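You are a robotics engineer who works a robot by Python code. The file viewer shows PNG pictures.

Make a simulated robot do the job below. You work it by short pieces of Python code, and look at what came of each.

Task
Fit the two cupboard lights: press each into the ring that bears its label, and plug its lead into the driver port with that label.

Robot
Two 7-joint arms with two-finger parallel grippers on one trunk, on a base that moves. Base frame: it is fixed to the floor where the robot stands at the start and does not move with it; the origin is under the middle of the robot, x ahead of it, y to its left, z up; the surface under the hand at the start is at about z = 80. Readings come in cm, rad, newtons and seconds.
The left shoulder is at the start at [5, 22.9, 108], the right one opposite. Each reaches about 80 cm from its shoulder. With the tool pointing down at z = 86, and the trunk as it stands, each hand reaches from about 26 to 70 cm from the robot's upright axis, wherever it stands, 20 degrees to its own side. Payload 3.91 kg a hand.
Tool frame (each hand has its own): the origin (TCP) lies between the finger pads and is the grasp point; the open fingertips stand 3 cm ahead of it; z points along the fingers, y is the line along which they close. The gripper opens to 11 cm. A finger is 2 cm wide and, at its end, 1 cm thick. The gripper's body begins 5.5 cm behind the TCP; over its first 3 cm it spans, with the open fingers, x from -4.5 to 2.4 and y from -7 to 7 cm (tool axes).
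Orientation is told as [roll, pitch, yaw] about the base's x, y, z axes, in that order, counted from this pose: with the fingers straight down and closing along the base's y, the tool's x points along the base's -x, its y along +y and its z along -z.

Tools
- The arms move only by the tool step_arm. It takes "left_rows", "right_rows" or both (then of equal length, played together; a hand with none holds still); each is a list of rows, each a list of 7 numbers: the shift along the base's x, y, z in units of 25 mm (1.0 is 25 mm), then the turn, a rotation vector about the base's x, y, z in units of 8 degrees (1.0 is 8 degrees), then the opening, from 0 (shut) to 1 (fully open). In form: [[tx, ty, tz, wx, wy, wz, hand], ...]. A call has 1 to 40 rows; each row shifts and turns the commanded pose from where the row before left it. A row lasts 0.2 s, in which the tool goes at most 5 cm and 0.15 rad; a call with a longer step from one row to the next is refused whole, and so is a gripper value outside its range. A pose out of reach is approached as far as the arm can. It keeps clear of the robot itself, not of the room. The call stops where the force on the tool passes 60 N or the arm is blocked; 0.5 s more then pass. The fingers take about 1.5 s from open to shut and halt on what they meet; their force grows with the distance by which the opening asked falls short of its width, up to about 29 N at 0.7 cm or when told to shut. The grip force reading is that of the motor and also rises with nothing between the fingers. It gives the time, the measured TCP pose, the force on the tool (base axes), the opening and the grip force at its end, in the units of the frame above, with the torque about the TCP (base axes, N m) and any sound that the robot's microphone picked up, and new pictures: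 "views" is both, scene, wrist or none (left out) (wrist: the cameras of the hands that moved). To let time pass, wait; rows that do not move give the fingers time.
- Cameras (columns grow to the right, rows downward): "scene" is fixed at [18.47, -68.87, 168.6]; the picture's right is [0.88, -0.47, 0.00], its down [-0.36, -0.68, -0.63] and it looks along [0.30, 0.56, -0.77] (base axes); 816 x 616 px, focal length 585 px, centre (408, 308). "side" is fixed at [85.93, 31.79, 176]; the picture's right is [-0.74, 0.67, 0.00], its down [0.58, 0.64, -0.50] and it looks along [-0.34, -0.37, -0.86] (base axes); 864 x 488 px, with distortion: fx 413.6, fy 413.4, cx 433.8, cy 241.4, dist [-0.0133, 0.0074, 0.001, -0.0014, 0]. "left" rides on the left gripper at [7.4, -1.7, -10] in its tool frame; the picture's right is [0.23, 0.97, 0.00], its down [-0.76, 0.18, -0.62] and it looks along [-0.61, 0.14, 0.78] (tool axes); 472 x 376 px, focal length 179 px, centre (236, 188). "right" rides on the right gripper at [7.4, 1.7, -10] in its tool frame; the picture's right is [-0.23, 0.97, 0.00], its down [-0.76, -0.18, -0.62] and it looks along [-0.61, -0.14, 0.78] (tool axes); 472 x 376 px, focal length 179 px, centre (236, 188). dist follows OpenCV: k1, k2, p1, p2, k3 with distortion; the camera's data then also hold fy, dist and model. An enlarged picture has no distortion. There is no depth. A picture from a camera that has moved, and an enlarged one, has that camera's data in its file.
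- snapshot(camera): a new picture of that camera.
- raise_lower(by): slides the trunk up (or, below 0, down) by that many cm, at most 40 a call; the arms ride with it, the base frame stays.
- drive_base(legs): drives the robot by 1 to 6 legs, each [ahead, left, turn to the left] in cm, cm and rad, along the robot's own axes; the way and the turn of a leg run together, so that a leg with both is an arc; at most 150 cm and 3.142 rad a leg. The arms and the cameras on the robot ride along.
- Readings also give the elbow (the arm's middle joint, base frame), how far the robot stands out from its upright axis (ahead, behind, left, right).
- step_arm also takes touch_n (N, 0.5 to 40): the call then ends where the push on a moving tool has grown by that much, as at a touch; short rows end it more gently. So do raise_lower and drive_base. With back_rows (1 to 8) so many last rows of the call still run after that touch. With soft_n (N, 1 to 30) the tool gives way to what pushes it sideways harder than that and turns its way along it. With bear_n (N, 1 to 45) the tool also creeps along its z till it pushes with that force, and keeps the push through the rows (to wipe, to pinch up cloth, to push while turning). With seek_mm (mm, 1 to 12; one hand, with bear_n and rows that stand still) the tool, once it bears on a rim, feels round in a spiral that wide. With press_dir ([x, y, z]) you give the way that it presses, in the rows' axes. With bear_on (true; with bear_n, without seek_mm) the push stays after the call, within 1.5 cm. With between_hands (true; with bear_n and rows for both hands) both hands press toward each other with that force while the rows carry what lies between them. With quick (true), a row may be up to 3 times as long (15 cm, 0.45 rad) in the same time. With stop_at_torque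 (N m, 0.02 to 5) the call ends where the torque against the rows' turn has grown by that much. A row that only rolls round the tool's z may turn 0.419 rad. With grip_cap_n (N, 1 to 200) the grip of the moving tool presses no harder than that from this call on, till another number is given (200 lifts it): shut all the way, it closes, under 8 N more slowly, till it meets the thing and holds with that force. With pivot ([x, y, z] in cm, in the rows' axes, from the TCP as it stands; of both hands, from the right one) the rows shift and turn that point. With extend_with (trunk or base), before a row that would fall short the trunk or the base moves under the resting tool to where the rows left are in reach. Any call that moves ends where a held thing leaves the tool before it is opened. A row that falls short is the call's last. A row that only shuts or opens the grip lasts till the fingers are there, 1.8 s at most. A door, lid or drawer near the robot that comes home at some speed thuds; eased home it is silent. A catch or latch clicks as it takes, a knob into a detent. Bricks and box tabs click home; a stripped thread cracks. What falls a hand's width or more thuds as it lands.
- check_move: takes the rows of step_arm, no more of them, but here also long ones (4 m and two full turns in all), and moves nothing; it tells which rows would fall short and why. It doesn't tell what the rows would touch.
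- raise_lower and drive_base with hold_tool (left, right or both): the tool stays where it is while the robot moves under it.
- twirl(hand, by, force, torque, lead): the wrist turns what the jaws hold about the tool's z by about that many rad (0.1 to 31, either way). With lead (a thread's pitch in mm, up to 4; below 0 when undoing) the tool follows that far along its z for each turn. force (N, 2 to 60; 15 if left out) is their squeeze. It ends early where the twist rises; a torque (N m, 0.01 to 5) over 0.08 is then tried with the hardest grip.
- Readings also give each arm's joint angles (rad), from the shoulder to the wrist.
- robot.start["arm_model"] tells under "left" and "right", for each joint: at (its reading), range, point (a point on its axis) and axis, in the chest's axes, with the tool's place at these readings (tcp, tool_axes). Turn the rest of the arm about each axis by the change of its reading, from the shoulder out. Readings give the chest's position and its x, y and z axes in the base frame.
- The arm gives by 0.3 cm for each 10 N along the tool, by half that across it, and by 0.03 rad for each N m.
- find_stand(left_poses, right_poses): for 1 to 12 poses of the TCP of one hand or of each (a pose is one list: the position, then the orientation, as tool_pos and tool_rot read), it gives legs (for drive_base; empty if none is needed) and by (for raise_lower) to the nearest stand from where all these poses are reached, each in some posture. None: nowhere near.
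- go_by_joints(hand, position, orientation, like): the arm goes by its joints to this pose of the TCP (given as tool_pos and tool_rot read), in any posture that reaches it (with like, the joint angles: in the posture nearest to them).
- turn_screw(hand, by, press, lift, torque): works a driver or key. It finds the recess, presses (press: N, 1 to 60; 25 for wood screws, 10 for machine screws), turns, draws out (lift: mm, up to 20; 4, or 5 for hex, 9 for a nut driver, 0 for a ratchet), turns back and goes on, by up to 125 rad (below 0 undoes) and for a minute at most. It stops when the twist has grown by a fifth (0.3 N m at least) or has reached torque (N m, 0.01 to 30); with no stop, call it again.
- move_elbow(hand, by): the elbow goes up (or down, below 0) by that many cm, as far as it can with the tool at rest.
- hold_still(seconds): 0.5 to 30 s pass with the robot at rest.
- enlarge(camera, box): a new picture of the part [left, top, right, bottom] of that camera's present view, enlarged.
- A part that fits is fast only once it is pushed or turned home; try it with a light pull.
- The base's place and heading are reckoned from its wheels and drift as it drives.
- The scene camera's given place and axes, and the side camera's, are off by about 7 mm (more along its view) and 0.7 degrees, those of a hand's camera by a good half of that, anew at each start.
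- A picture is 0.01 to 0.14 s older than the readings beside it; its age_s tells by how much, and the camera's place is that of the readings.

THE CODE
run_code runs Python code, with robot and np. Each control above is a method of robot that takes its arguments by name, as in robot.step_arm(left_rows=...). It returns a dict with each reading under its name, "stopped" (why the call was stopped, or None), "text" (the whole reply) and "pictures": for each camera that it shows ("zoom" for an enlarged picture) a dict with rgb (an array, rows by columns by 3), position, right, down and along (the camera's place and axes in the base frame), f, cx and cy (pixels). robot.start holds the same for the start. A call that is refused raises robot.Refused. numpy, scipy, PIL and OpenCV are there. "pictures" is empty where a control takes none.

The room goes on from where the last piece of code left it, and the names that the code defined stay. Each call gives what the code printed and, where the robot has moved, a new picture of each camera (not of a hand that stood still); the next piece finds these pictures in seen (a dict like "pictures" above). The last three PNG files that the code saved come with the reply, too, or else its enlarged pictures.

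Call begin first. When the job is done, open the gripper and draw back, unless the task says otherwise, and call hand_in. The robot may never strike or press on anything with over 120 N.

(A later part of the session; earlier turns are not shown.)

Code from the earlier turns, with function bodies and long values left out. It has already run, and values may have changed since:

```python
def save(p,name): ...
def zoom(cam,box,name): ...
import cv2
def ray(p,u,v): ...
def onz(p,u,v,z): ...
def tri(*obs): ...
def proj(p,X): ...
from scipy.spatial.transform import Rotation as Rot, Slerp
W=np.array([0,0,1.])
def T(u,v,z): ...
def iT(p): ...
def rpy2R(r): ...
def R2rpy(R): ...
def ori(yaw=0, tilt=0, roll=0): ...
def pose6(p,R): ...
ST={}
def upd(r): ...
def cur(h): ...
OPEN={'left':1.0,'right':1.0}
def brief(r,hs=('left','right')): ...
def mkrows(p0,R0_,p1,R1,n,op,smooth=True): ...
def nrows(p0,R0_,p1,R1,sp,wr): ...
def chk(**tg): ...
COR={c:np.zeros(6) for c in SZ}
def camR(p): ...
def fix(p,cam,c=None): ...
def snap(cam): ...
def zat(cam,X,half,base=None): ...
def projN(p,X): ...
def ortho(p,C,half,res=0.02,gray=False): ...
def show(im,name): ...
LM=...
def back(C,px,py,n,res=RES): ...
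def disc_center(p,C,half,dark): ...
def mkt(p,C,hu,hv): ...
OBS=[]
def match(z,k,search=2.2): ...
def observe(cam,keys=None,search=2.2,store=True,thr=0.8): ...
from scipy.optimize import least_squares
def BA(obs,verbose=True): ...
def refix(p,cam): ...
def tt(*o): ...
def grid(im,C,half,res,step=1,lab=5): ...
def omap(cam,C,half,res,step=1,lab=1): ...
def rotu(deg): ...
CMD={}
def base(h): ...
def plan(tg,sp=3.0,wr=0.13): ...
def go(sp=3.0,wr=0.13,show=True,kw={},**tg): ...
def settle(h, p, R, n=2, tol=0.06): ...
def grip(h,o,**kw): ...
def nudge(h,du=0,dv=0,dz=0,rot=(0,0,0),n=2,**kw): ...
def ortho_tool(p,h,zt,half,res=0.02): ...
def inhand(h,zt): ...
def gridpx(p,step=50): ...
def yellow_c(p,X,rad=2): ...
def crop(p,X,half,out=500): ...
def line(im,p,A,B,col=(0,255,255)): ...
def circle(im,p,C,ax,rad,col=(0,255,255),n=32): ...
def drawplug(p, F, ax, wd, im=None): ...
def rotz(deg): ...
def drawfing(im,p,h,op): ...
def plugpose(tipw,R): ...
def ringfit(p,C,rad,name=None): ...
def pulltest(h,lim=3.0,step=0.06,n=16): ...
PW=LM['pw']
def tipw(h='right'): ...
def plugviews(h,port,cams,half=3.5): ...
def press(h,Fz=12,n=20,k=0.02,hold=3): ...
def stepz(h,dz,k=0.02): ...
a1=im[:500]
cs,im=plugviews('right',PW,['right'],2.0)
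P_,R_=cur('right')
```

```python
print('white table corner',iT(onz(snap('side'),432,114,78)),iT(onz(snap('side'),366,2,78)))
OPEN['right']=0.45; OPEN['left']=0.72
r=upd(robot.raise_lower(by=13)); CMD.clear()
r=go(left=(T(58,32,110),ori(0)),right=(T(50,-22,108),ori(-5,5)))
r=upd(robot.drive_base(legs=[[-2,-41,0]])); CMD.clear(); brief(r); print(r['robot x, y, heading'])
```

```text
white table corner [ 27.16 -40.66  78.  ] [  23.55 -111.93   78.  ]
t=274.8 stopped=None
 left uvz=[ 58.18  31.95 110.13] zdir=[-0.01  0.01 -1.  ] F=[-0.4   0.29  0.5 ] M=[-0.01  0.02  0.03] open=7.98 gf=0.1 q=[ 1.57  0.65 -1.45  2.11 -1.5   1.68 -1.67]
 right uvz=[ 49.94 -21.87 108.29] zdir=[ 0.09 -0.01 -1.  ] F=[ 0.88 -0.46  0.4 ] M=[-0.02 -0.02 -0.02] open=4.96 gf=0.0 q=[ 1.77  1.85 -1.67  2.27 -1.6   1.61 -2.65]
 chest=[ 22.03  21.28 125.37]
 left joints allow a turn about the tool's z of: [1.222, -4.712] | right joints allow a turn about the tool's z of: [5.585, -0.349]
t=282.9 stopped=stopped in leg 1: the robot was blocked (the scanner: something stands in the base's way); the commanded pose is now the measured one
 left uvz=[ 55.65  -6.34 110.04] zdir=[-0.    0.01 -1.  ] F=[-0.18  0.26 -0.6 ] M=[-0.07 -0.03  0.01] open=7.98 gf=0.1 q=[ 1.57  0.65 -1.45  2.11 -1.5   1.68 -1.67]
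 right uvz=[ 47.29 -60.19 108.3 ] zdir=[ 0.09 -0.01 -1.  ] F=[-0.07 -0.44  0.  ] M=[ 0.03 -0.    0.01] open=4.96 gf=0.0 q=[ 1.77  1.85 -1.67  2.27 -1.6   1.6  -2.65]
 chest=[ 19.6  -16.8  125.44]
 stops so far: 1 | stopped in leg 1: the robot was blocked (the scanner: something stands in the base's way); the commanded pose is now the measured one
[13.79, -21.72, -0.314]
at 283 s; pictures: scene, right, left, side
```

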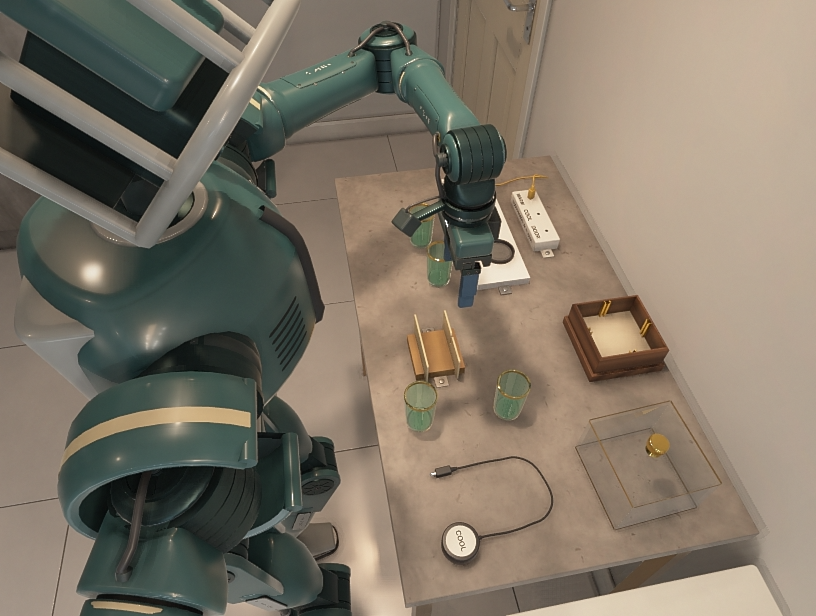

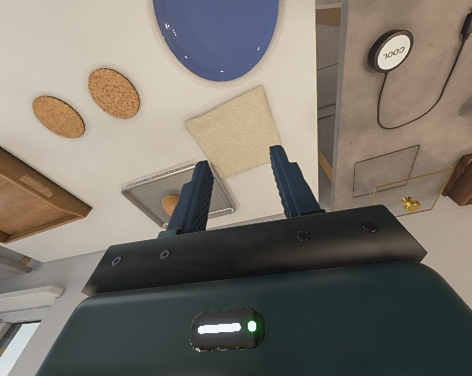

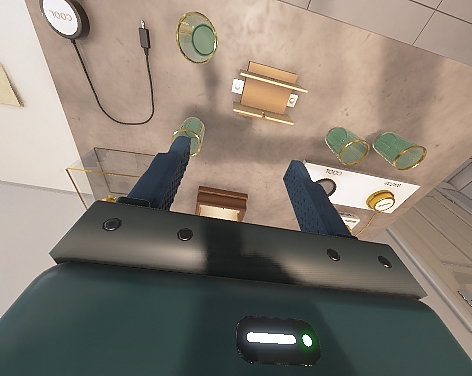

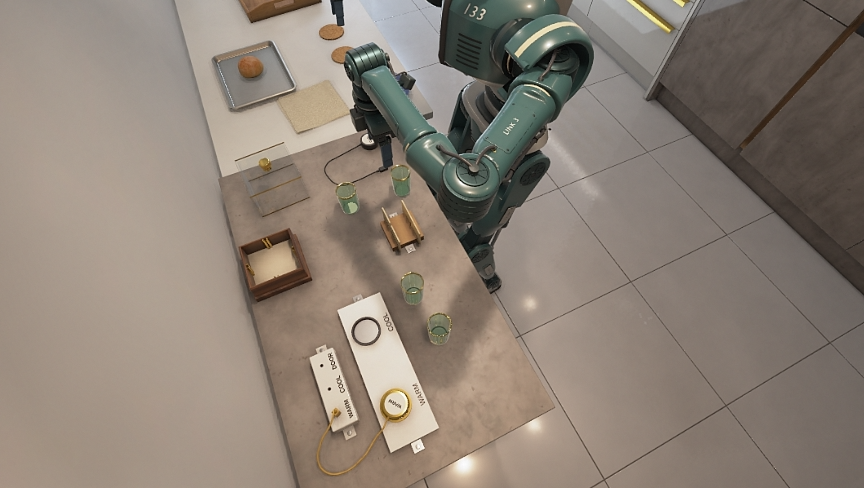

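```python
GX=np.zeros(3)
def GR(): return Rot.from_euler('z',GX[2]).as_matrix()
def Gp(p): return GR()@np.array(p,float)+np.array([GX[0],GX[1],0])
def cur(h): return Gp(ST[h+'_tool_pos']),GR()@rpy2R(ST[h+'_tool_rot'])
def fix(p,cam,c=None):
    c=COR[cam] if c is None else c
    q=dict(p); R=camR(p); pos=np.array(p['position'])+R@c[:3]; R=R@Rot.from_rotvec(c[3:]).as_matrix()
    if cam in('left','right'): pos=Gp(pos); R=GR()@R
    q['position']=pos; q['right'],q['down'],q['along']=R.T; q['raw']=p; q['cam']=cam
    return q
def mkrows(p0,R0_,p1,R1,n,op,smooth=True):
    rv=GR().T@Rot.from_matrix(R1@R0_.T).as_rotvec(); d=GR().T@(np.array(p1)-p0)
    t=np.linspace(0,1,n+1)
    if smooth and n>=4: t=(1-np.cos(np.pi*t))/2
    return [[float(x) for x in list(d*w/2.5)+list(np.degrees(rv)*w/8)+[op]] for w in np.diff(t)]
def reloc(obs):
    def res(g):
        Rg=Rot.from_euler('z',g[2]).as_matrix(); out=[]
        for o in obs:
            cc=COR[o['cam']]; pos=Rg@(o['pos']+o['R']@cc[:3])+np.array([g[0],g[1],0]); R=Rg@o['R']@Rot.from_rotvec(cc[3:]).as_matrix()
            d=R.T@(LM[o['k']]-pos); out+=list((d[:2]/d[2]-o['xy'])*d[2])
        return np.array(out)
    s=least_squares(res,GX,loss='soft_l1',f_scale=0.1); print('G',s.x[:2],np.degrees(s.x[2]),'res',res(s.x)); return s.x
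OBS0=list(OBS); OBS.clear()
observe('left',['kc','tc','tw'],search=2.5,thr=0.7); observe('right',['kc'],search=2.5,thr=0.7); observe('scene',['kc','tc','pc','pd'],store=False)
show(zat('side',T(30,-35,70),22)['rgb'],'a')
show(zat('scene',T(36,-25,60),22)['rgb'],'b')
chk(left=[(T(51.2,-35.3,100),ori()),(T(51.2,-35.3,84),ori())])
```

```text
left kc(0.83)[-0.22  0.46] tc(0.96)[-0.18  0.42] tw(0.92)[-0.18  0.36]
right kc(0.98)[0.12 0.56]
scene kc(0.98)[0. 0.] pc(1.00)[0. 0.] pd(1.00)[0. 0.]
every row is in reach
at 283 s; pictures: scene, side, a.png, b.png
```

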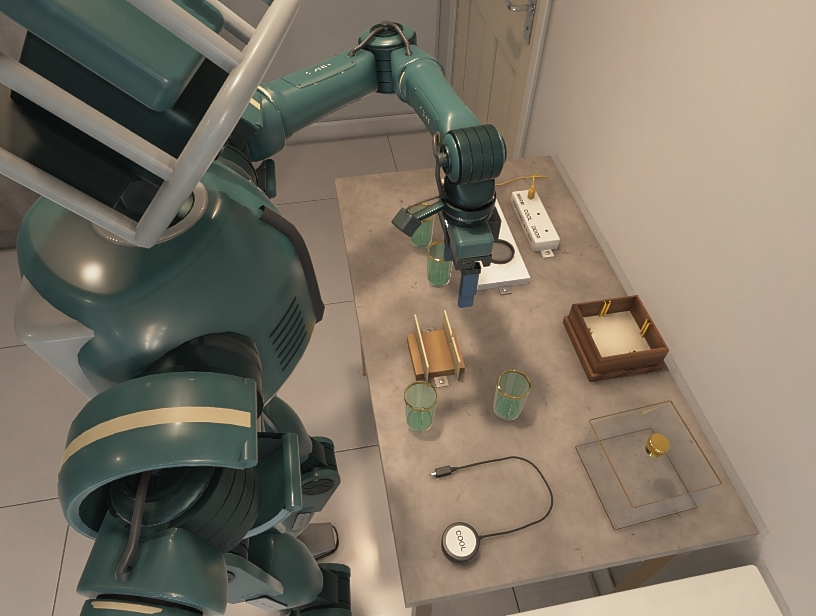

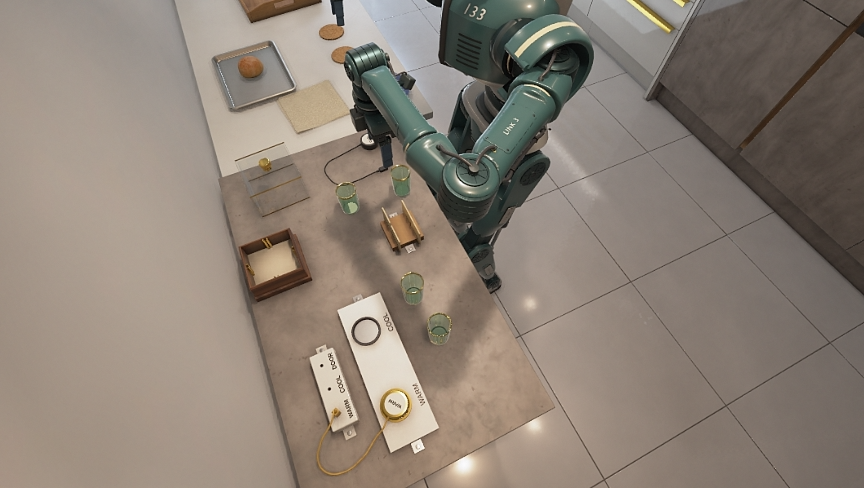

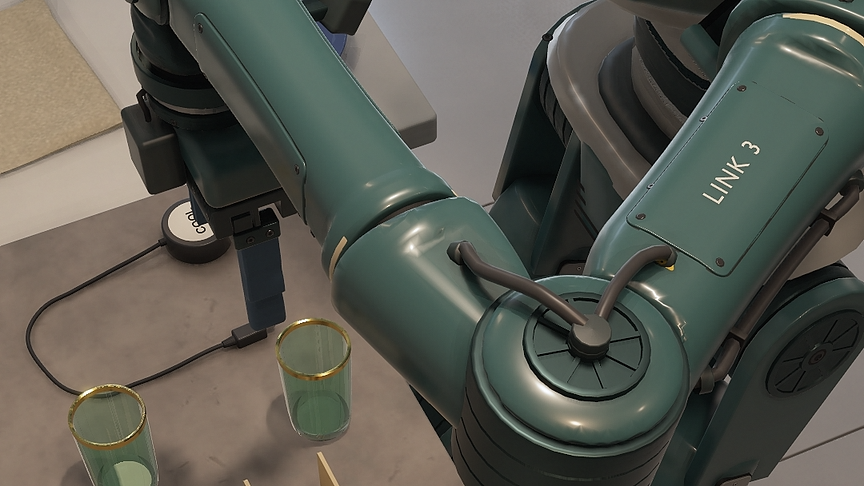

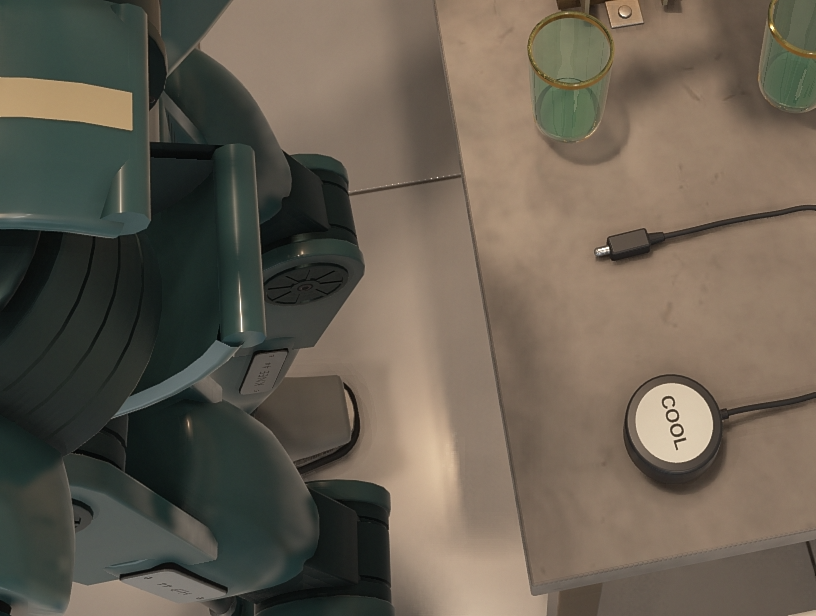

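```python
GX=reloc(OBS)
z=zat('scene',LM['kc'],4); C,d=disc_center(z,LM['kc'],2.7,False); print('cool label',iT(C),d); KC=iT(C)
RP=ori(-2)
r=go(left=(T(KC[0],KC[1],100),RP))
r=go(left=(T(KC[0],KC[1],88),RP),sp=1.5)
r=upd(robot.hold_still(seconds=0.5))
observe('left',['kc'],search=1.0,store=False,thr=0.6)
P_,R_=cur('left'); zt=P_[2]-82.1
show(inhand('left',zt),'a')
```

```text
G [ 0.02 -0.44] -0.006642802978380182 res [-0.01  0.08 -0.01  0.02  0.04  0.03 -0.09 -0.26]
cool label [ 51.17 -35.29  82.1 ] [4.4 4.4]
t=286.7 stopped=None
 left uvz=[ 51.15 -35.31 100.17] zdir=[ 0.  0. -1.] F=[-0.57 -0.18 -0.1 ] M=[ 0.03 -0.   -0.02] open=7.98 gf=0.1 q=[ 1.41 -0.29 -1.64  1.4  -1.72  1.53 -1.46]
 chest=[ 19.6  -16.8  125.44]
 left joints allow a turn about the tool's z of: [1.396, -4.538] | stops so far: 1
t=289.8 stopped=None
 left uvz=[ 51.31 -35.34  88.14] zdir=[ 0.  0. -1.] F=[0.07 0.13 0.6 ] M=[-0.01 -0.   -0.01] open=7.98 gf=0.2 q=[ 1.22 -0.33 -1.84  1.23 -1.85  1.33 -1.52]
 chest=[ 19.6  -16.8  125.44]
 left joints allow a turn about the tool's z of: [1.396, -4.887] | stops so far: 1
left kc(0.75)[-0.02  0.06]
at 290 s; pictures: scene, left, side, a.png
```

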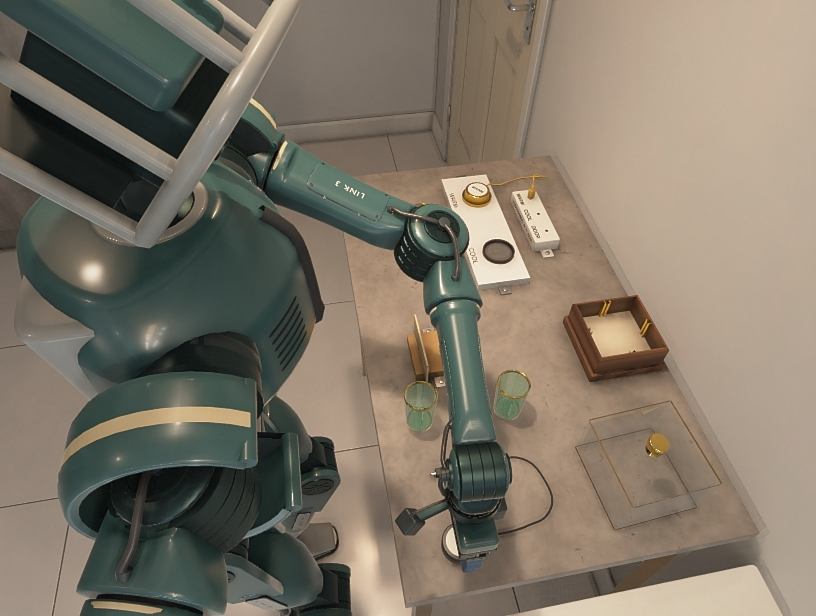

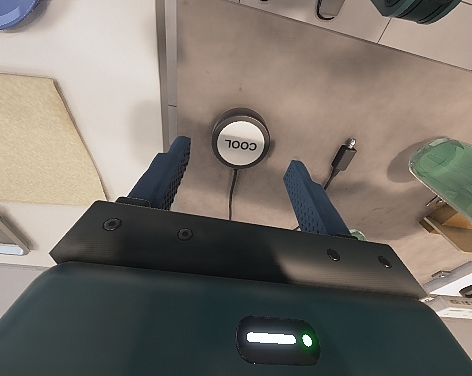

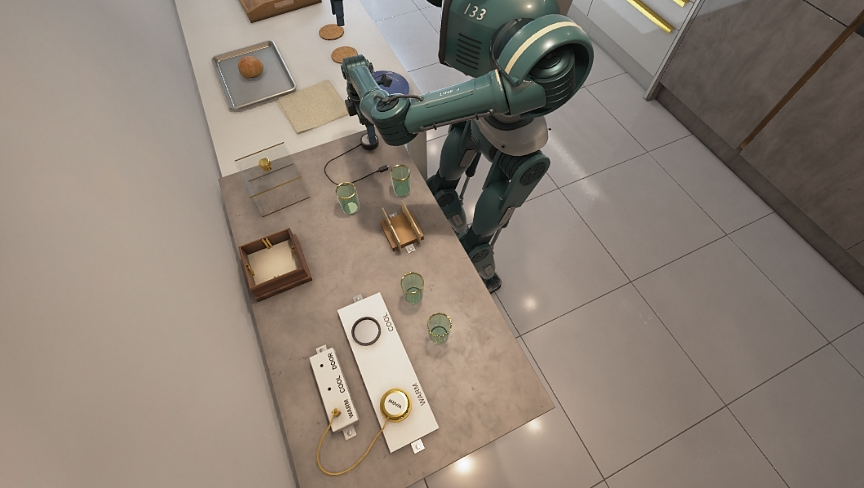

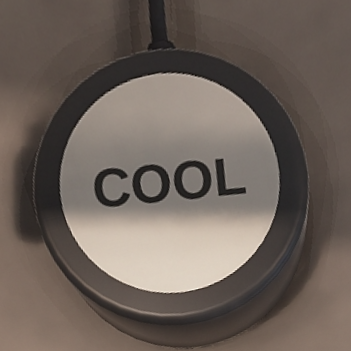

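```python
r=go(left=(T(KC[0]-0.12,KC[1]+0.08,83.92),RP),sp=1.0,kw=dict(touch_n=5))
P_,R_=cur('left'); im1=inhand('left',P_[2]-82.1)
if not r['stopped']:
    grip('left',0.0)
    P_,R_=cur('left'); ZT=P_[2]-82.1; ref_in=inhand('left',ZT); print(ZT)
    show(np.concatenate([im1,ref_in],1),'a')
PEEL=[(T(52,-34,93),RP),(T(56,-30,103),RP),(T(55,-27,112),RP),(T(54,-26,119),RP),(T(56,-27,125),rotu(-8)@RP),(T(62,-29,134),rotu(-20)@RP)]
chk(left=PEEL)
```

```text
t=292.4 stopped=None
 left uvz=[ 51.07 -35.3   84.14] zdir=[ 0.  0. -1.] F=[0.51 0.05 0.  ] M=[-0.01 -0.03 -0.01] open=7.98 gf=0.1 q=[ 1.14 -0.35 -1.9   1.13 -1.88  1.26 -1.56]
 chest=[ 19.6  -16.8  125.44]
 left joints allow a turn about the tool's z of: [1.396, -4.887] | stops so far: 1
t=293.6 stopped=None
 left uvz=[ 51.12 -35.28  84.19] zdir=[ 0.  0. -1.] F=[-0.48 -0.15  0.2 ] M=[-0.03  0.02  0.  ] open=5.33 gf=29.5 q=[ 1.14 -0.35 -1.9   1.14 -1.88  1.26 -1.56]
 chest=[ 19.6  -16.8  125.44]
 left joints allow a turn about the tool's z of: [1.396, -4.887] | stops so far: 1
2.0900000000000034
every row is in reach
at 294 s; pictures: scene, left, side, a.png
```

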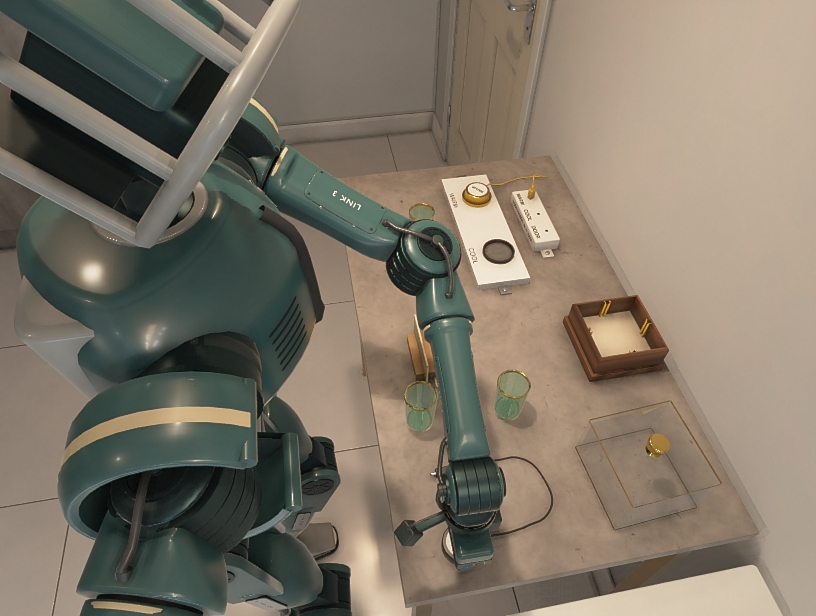

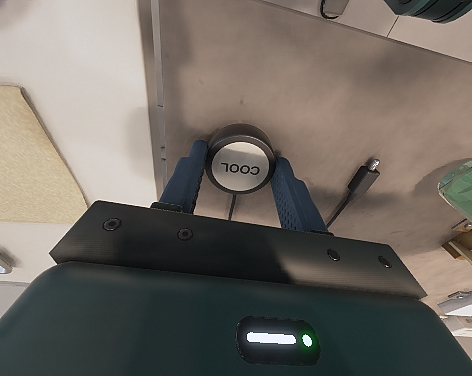

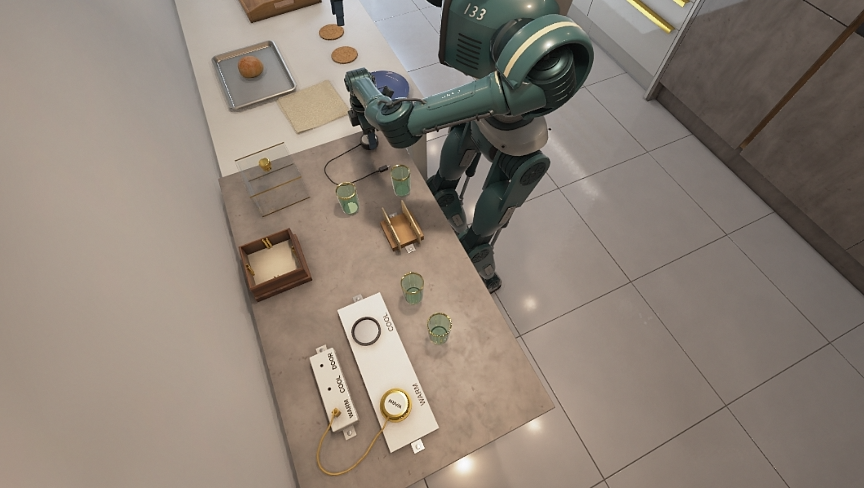

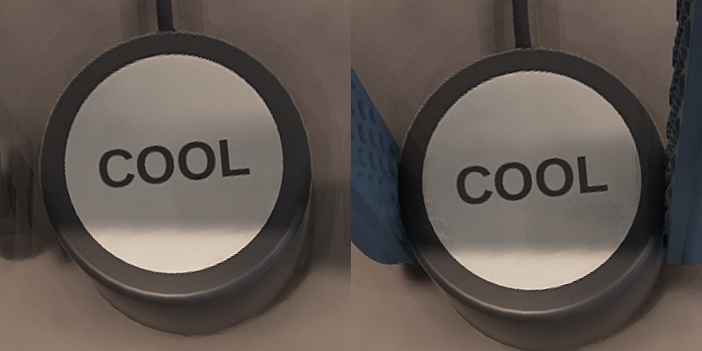

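```python
grip('left',0.6)
r=nudge('left',0,0,-0.28)
grip('left',0.0)
P_,R_=cur('left'); ZT=P_[2]-82.1; ref_in=inhand('left',ZT); print(ZT); show(ref_in,'a')
CMD.clear()
for p,R in PEEL[:3]:
    r=go(left=(p,R),sp=1.0)
show(zat('scene',T(58,-26,92),20)['rgb'],'b')
```

```text
t=294.9 stopped=None
 left uvz=[ 51.11 -35.28  84.19] zdir=[ 0.  0. -1.] F=[-0.07 -0.13  0.7 ] M=[ 0.03  0.04 -0.01] open=6.64 gf=0.0 q=[ 1.14 -0.35 -1.9   1.14 -1.88  1.26 -1.56]
 chest=[ 19.6  -16.8  125.44]
 left joints allow a turn about the tool's z of: [1.396, -4.887] | stops so far: 1
t=295.7 stopped=None
 left uvz=[ 51.09 -35.23  83.73] zdir=[ 0.  0. -1.] F=[0.74 0.65 0.3 ] M=[-0.01  0.02  0.02] open=6.64 gf=0.2 q=[ 1.13 -0.35 -1.91  1.13 -1.88  1.25 -1.56]
 chest=[ 19.6  -16.8  125.44]
 left joints allow a turn about the tool's z of: [1.396, -4.887] | stops so far: 1
t=296.6 stopped=None
 left uvz=[ 51.1  -35.23  83.73] zdir=[ 0.  0. -1.] F=[-0.79  0.18  0.4 ] M=[ 0.01  0.01 -0.01] open=5.37 gf=29.2 q=[ 1.13 -0.35 -1.91  1.13 -1.88  1.25 -1.56]
 chest=[ 19.59 -16.8  125.44]
 left joints allow a turn about the tool's z of: [1.396, -4.887] | stops so far: 1
1.6300000000000097
t=299.7 stopped=None
 left uvz=[ 51.77 -34.11  92.9 ] zdir=[-0. -0. -1.] F=[-0.32  0.01 -1.2 ] M=[-0.02 -0.02  0.01] open=5.37 gf=28.9 q=[ 1.3  -0.26 -1.76  1.36 -1.8   1.4  -1.49]
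 chest=[ 19.6  -16.8  125.39]
 left joints allow a turn about the tool's z of: [1.396, -4.887] | stops so far: 1
t=303.7 stopped=None
 left uvz=[ 55.87 -29.91 102.88] zdir=[-0. -0. -1.] F=[ 0.44 -0.07 -0.7 ] M=[-0.06  0.    0.01] open=5.37 gf=29.0 q=[ 1.49 -0.1  -1.59  1.51 -1.65  1.54 -1.55]
 chest=[ 19.6  -16.8  125.39]
 left joints allow a turn about the tool's z of: [1.396, -4.712] | stops so far: 1
t=306.9 stopped=None
 left uvz=[ 54.98 -27.07 111.88] zdir=[-0. -0. -1.] F=[ 0.2  -0.98 -1.  ] M=[0.01 0.01 0.01] open=5.37 gf=29.3 q=[ 1.63 -0.01 -1.45  1.63 -1.51  1.68 -1.51]
 chest=[ 19.59 -16.8  125.39]
 left joints allow a turn about the tool's z of: [1.396, -4.538] | stops so far: 1
at 307 s; pictures: scene, left, side, a.png, b.png
```

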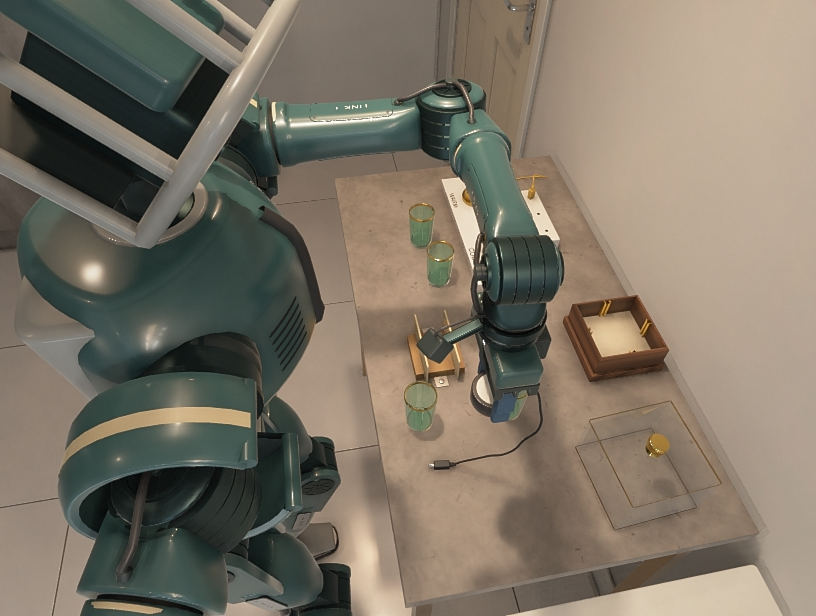

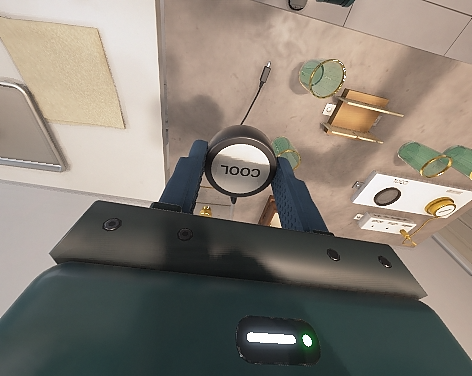

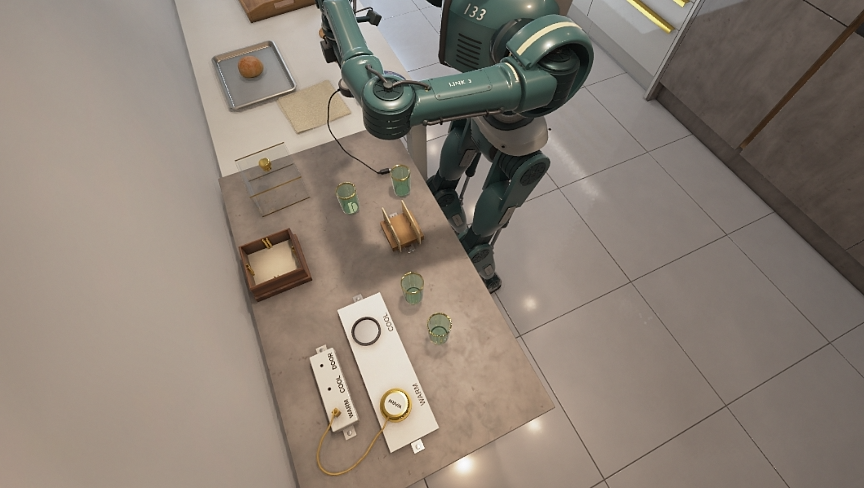

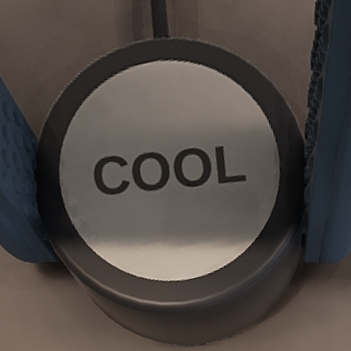

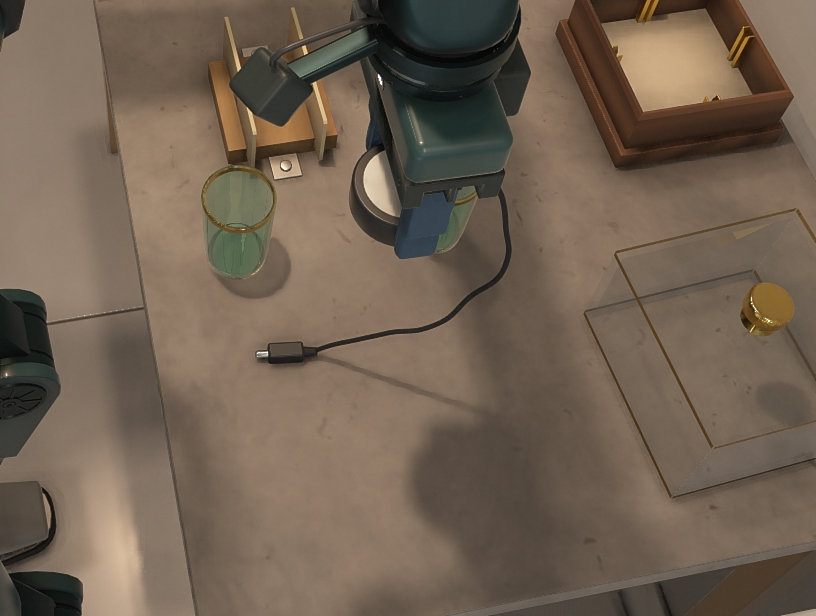

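```python
r=go(left=PEEL[3],sp=0.8)
r=go(left=PEEL[4],sp=0.6)
r=go(left=PEEL[5],sp=0.6)
r=upd(robot.hold_still(seconds=3))
PLG=T(68.5,-30,97.3)
show(zat('scene',PLG,14)['rgb'],'b'); show(zat('side',PLG,14)['rgb'],'c')
WP=[(T(50,-52,106),ori(-5,12)),(T(58.5,-33,101),ori(10,40))]
chk(right=WP)
```

```text
t=310.2 stopped=None
 left uvz=[ 53.96 -25.97 119.07] zdir=[ 0.   -0.01 -1.  ] F=[ 0.6   0.08 -0.7 ] M=[ 0.01  0.03 -0.03] open=5.37 gf=28.5 q=[ 1.76  0.01 -1.36  1.64 -1.36  1.76 -1.49]
 chest=[ 19.58 -16.7  125.52]
 left joints allow a turn about the tool's z of: [1.396, -5.236] | stops so far: 1
t=313.9 stopped=None
 left uvz=[ 55.94 -26.95 124.92] zdir=[-0.   -0.14 -0.99] F=[ 0.06 -0.19 -0.2 ] M=[ 0.03 -0.    0.  ] open=5.37 gf=28.4 q=[ 1.82  0.02 -1.25  1.53 -1.33  1.75 -1.57]
 chest=[ 19.58 -16.71 125.52]
 left joints allow a turn about the tool's z of: [1.396, -5.411] | stops so far: 1
t=320.0 stopped=None
 left uvz=[ 61.98 -29.01 133.95] zdir=[-0.   -0.35 -0.94] F=[-0.04 -0.54 -0.6 ] M=[0. 0. 0.] open=5.37 gf=28.6 q=[ 1.91 -0.04 -1.13  1.15 -1.31  1.75 -1.82]
 chest=[ 19.57 -16.71 125.52]
 left joints allow a turn about the tool's z of: [1.047, -5.585] | stops so far: 1
right hand would fall short: row 6, 7 (row 6: joint 4 at its end (1 is at the shoulder); short by 3.6 cm and 0.105 rad; another posture of the arm reaches the last pose; with extend_with the robot looks for a place from which the rows are in reach)
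at 323 s; pictures: scene, left, side, b.png, c.png
```

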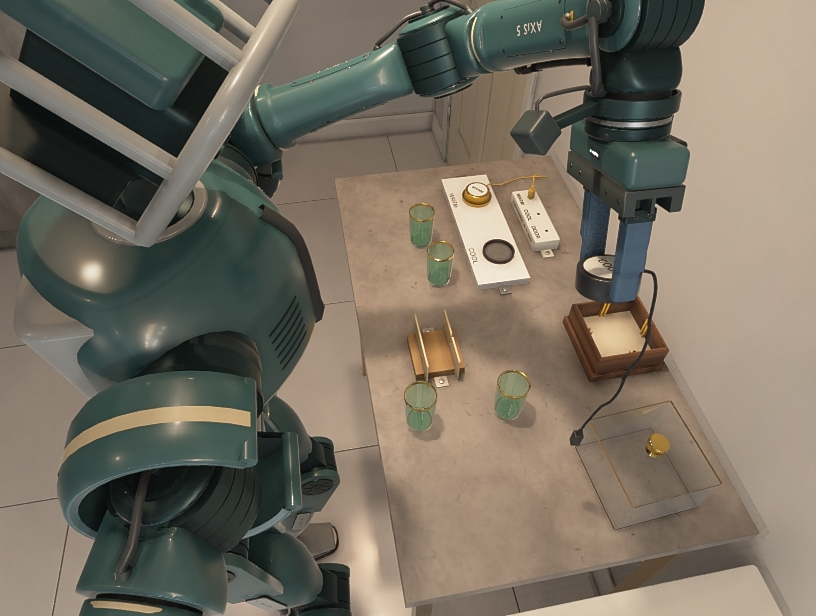

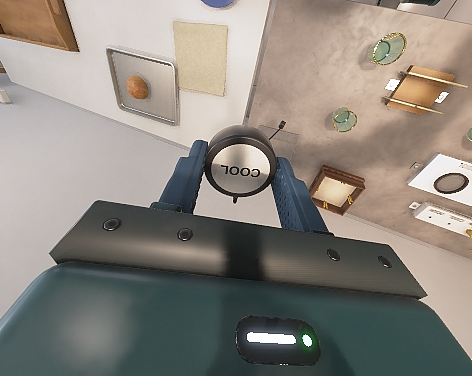

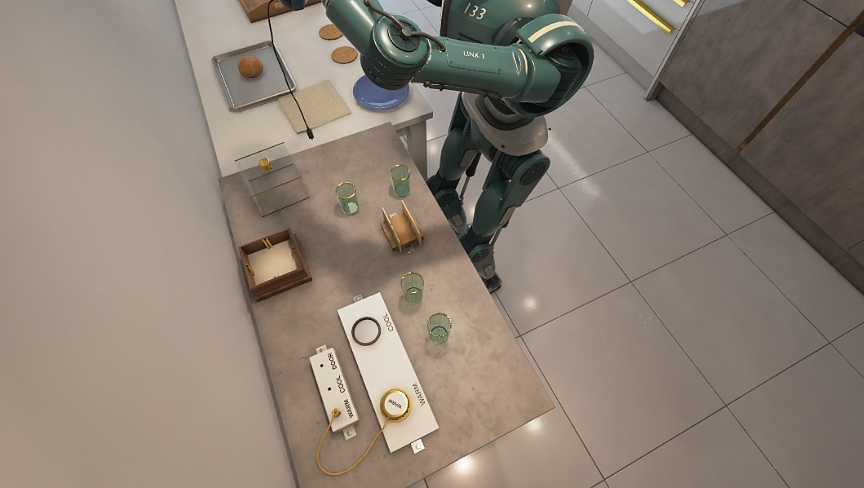

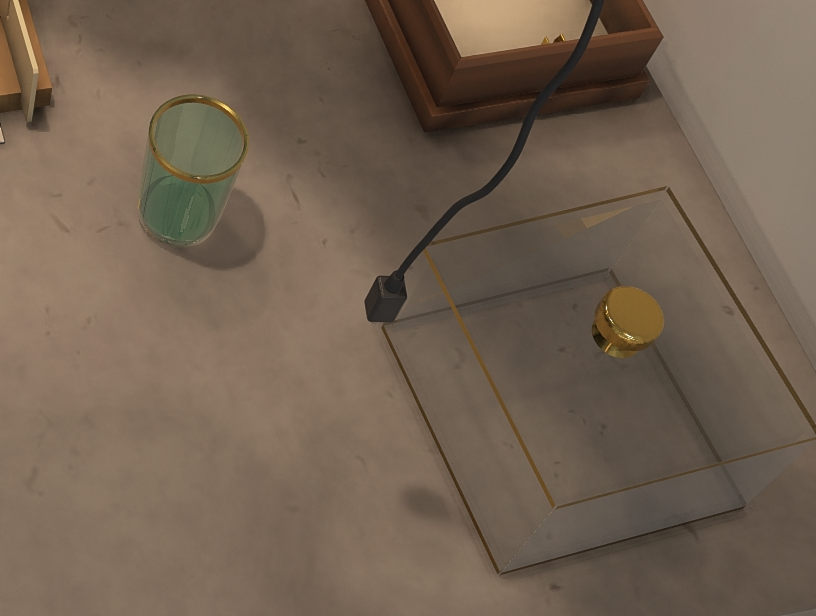

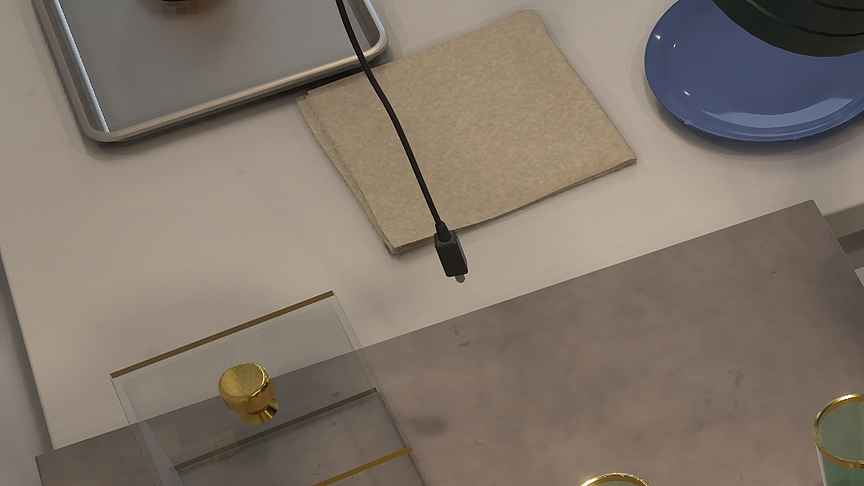

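```python
PLG,e=tri((snap('scene'),577,437),(snap('side'),310,134)); print(iT(PLG),e)
WP=[(T(56,-58,106),ori(-8,8)),(T(61,-44,102),ori(0,28)),(T(61,-32,101),ori(5,40))]
chk(right=WP)
cs=[crop(zat(k,PLG,4),PLG,3.5) for k in('scene','side')]
def bright(im,g=0.6): return (255*(np.asarray(im)/255.)**g).astype('uint8')
show(np.concatenate([bright(gridpx(x)) for x in cs],1),'a')
```

```text
[ 67.89 -29.16  97.1 ] [0.03, 0.03]
every row is in reach
at 323 s; pictures: scene, side, a.png
```

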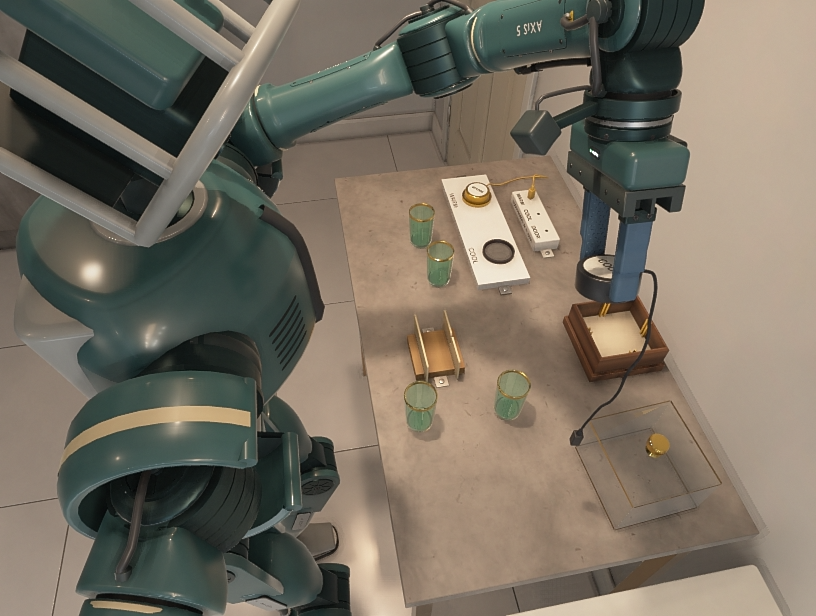

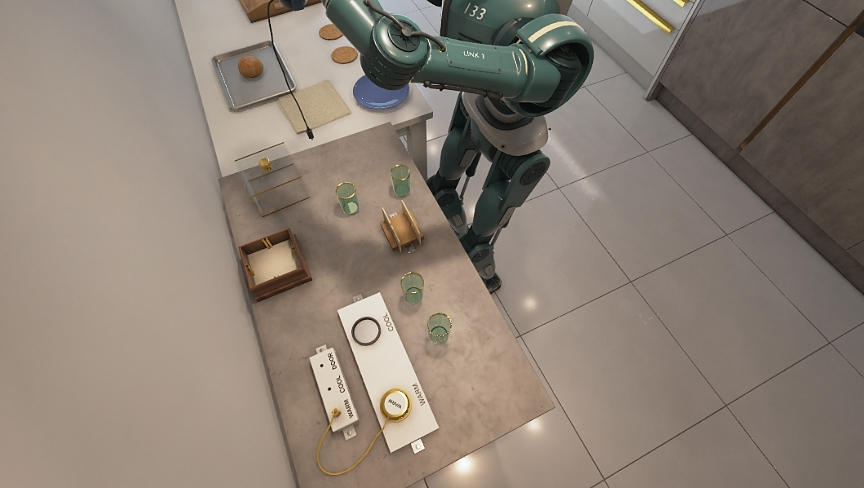

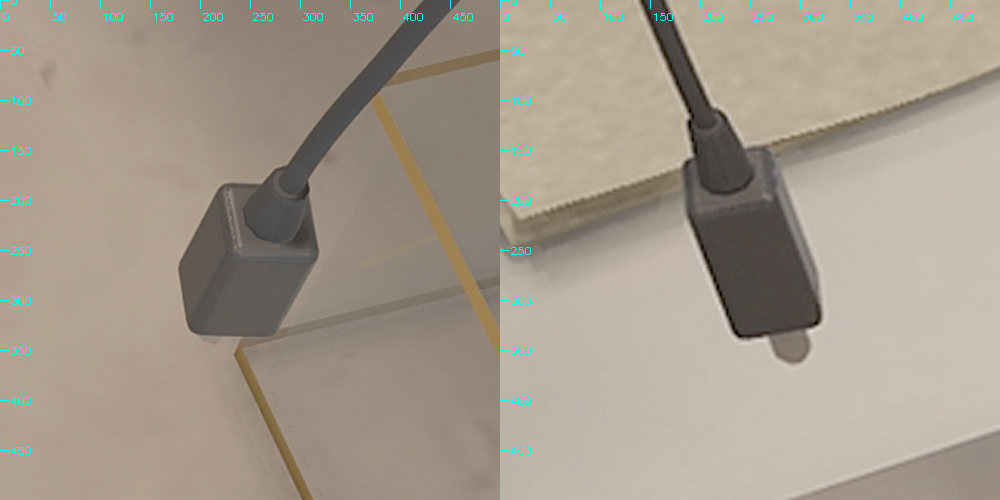

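```python
for p,R in WP: r=go(right=(p,R),sp=2.5)
r=upd(robot.hold_still(seconds=1.5))
cs2=[crop(zat(k,PLG,4),PLG,3.5) for k in('scene','side','right')]
show(np.concatenate([bright(gridpx(x)) for x in cs2],1),'a')
```

```text
t=324.5 stopped=None
 right uvz=[ 55.82 -57.96 105.99] zdir=[ 0.13 -0.02 -0.99] F=[-0.54  0.04 -1.1 ] M=[-0.   -0.02 -0.01] open=4.96 gf=0.1 q=[ 1.69  1.56 -1.71  2.1  -1.67  1.44 -2.47]
 chest=[ 19.58 -16.7  125.52]
 right joints allow a turn about the tool's z of: [5.411, -0.524] | stops so far: 1
t=327.0 stopped=None
 right uvz=[ 61.02 -43.91 101.81] zdir=[ 0.47 -0.   -0.88] F=[-0.7  -0.11  0.6 ] M=[0.   0.02 0.02] open=4.96 gf=0.1 q=[ 1.52  1.23 -1.81  2.29 -2.24  1.17 -1.93]
 chest=[ 19.63 -16.64 125.95]
 right joints allow a turn about the tool's z of: [5.061, -1.047] | stops so far: 1
t=328.8 stopped=None
 right uvz=[ 61.07 -31.9  101.08] zdir=[ 0.64  0.06 -0.77] F=[ 0.26  0.18 -0.6 ] M=[ 0.01  0.01 -0.01] open=4.96 gf=0.0 q=[ 1.41  0.85 -1.82  2.35 -2.63  1.35 -1.55]
 chest=[ 19.57 -16.74 125.83]
 right joints allow a turn about the tool's z of: [5.236, -2.094] | stops so far: 1
at 330 s; pictures: scene, right, side, a.png
```

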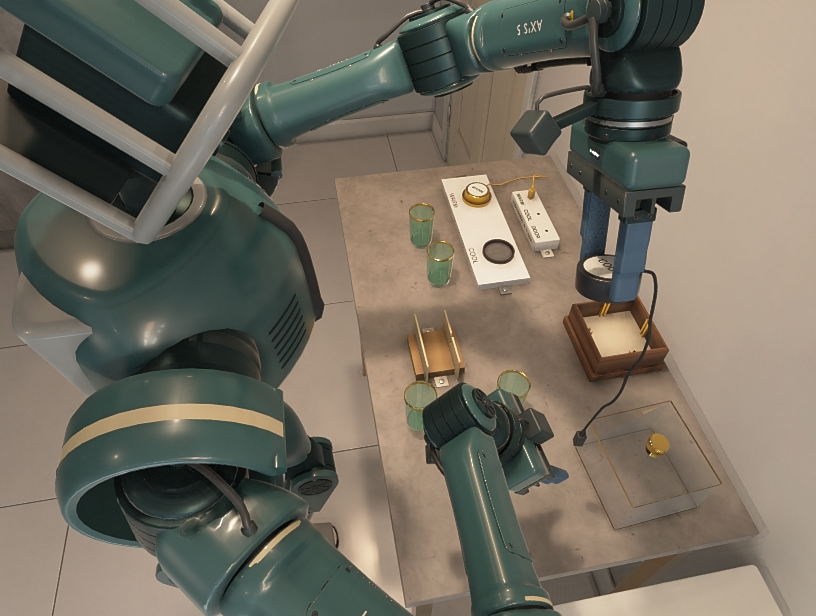

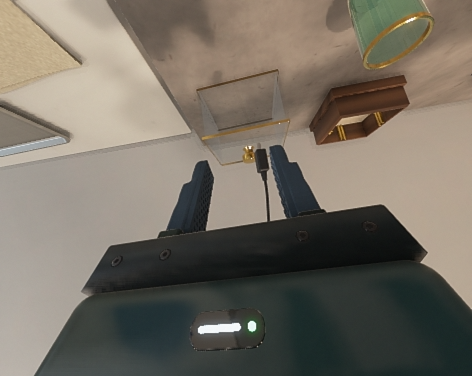

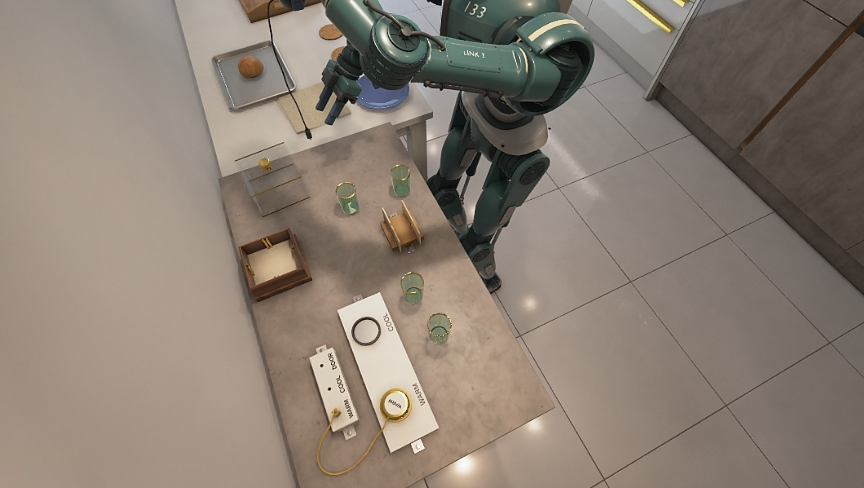

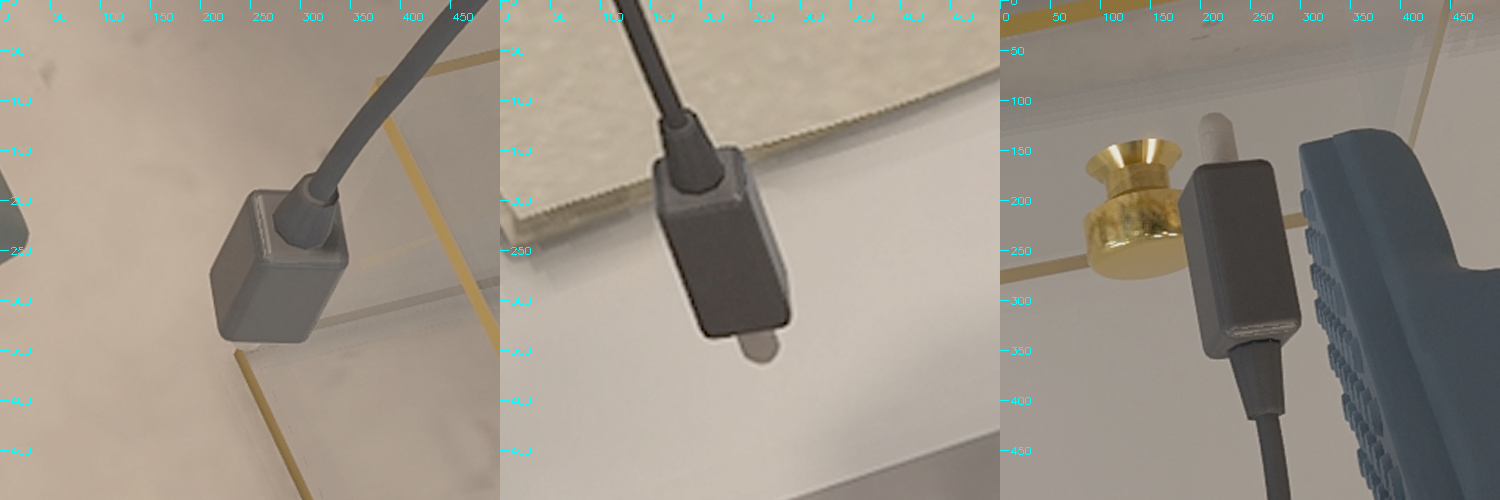

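```python
def dark_c(p):
    g=cv2.cvtColor(np.asarray(p['rgb']).astype('uint8'),cv2.COLOR_RGB2GRAY)
    m=cv2.morphologyEx((g<70).astype('uint8'),cv2.MORPH_OPEN,np.ones((45,45),'uint8')); ys,xs=np.nonzero(m); return xs.mean(),ys.mean()
for i in range(8):
    robot.hold_still(seconds=0.5 if i<7 else 2)
    a,b=[crop(zat(k,PLG,4),PLG,3.5) for k in('scene','side')]
    print(tt((a,*dark_c(a)),(b,*dark_c(b))))
cs2=[crop(zat(k,PLG,4),PLG,3.5) for k in('scene','side','right')]
show(np.concatenate([bright(gridpx(x)) for x in cs2],1),'a')
```

```text
(array([ 68.26, -29.54,  97.08]), [0.02, 0.02])
(array([ 68.25, -29.53,  97.07]), [0.04, 0.04])
(array([ 68.26, -29.54,  97.07]), [0.02, 0.02])
(array([ 68.25, -29.54,  97.08]), [0.02, 0.02])
(array([ 68.25, -29.54,  97.07]), [0.02, 0.02])
(array([ 68.25, -29.54,  97.08]), [0.02, 0.02])
(array([ 68.25, -29.54,  97.09]), [0.02, 0.02])
(array([ 68.25, -29.54,  97.07]), [0.02, 0.02])
at 336 s; pictures: scene, side, a.png
```

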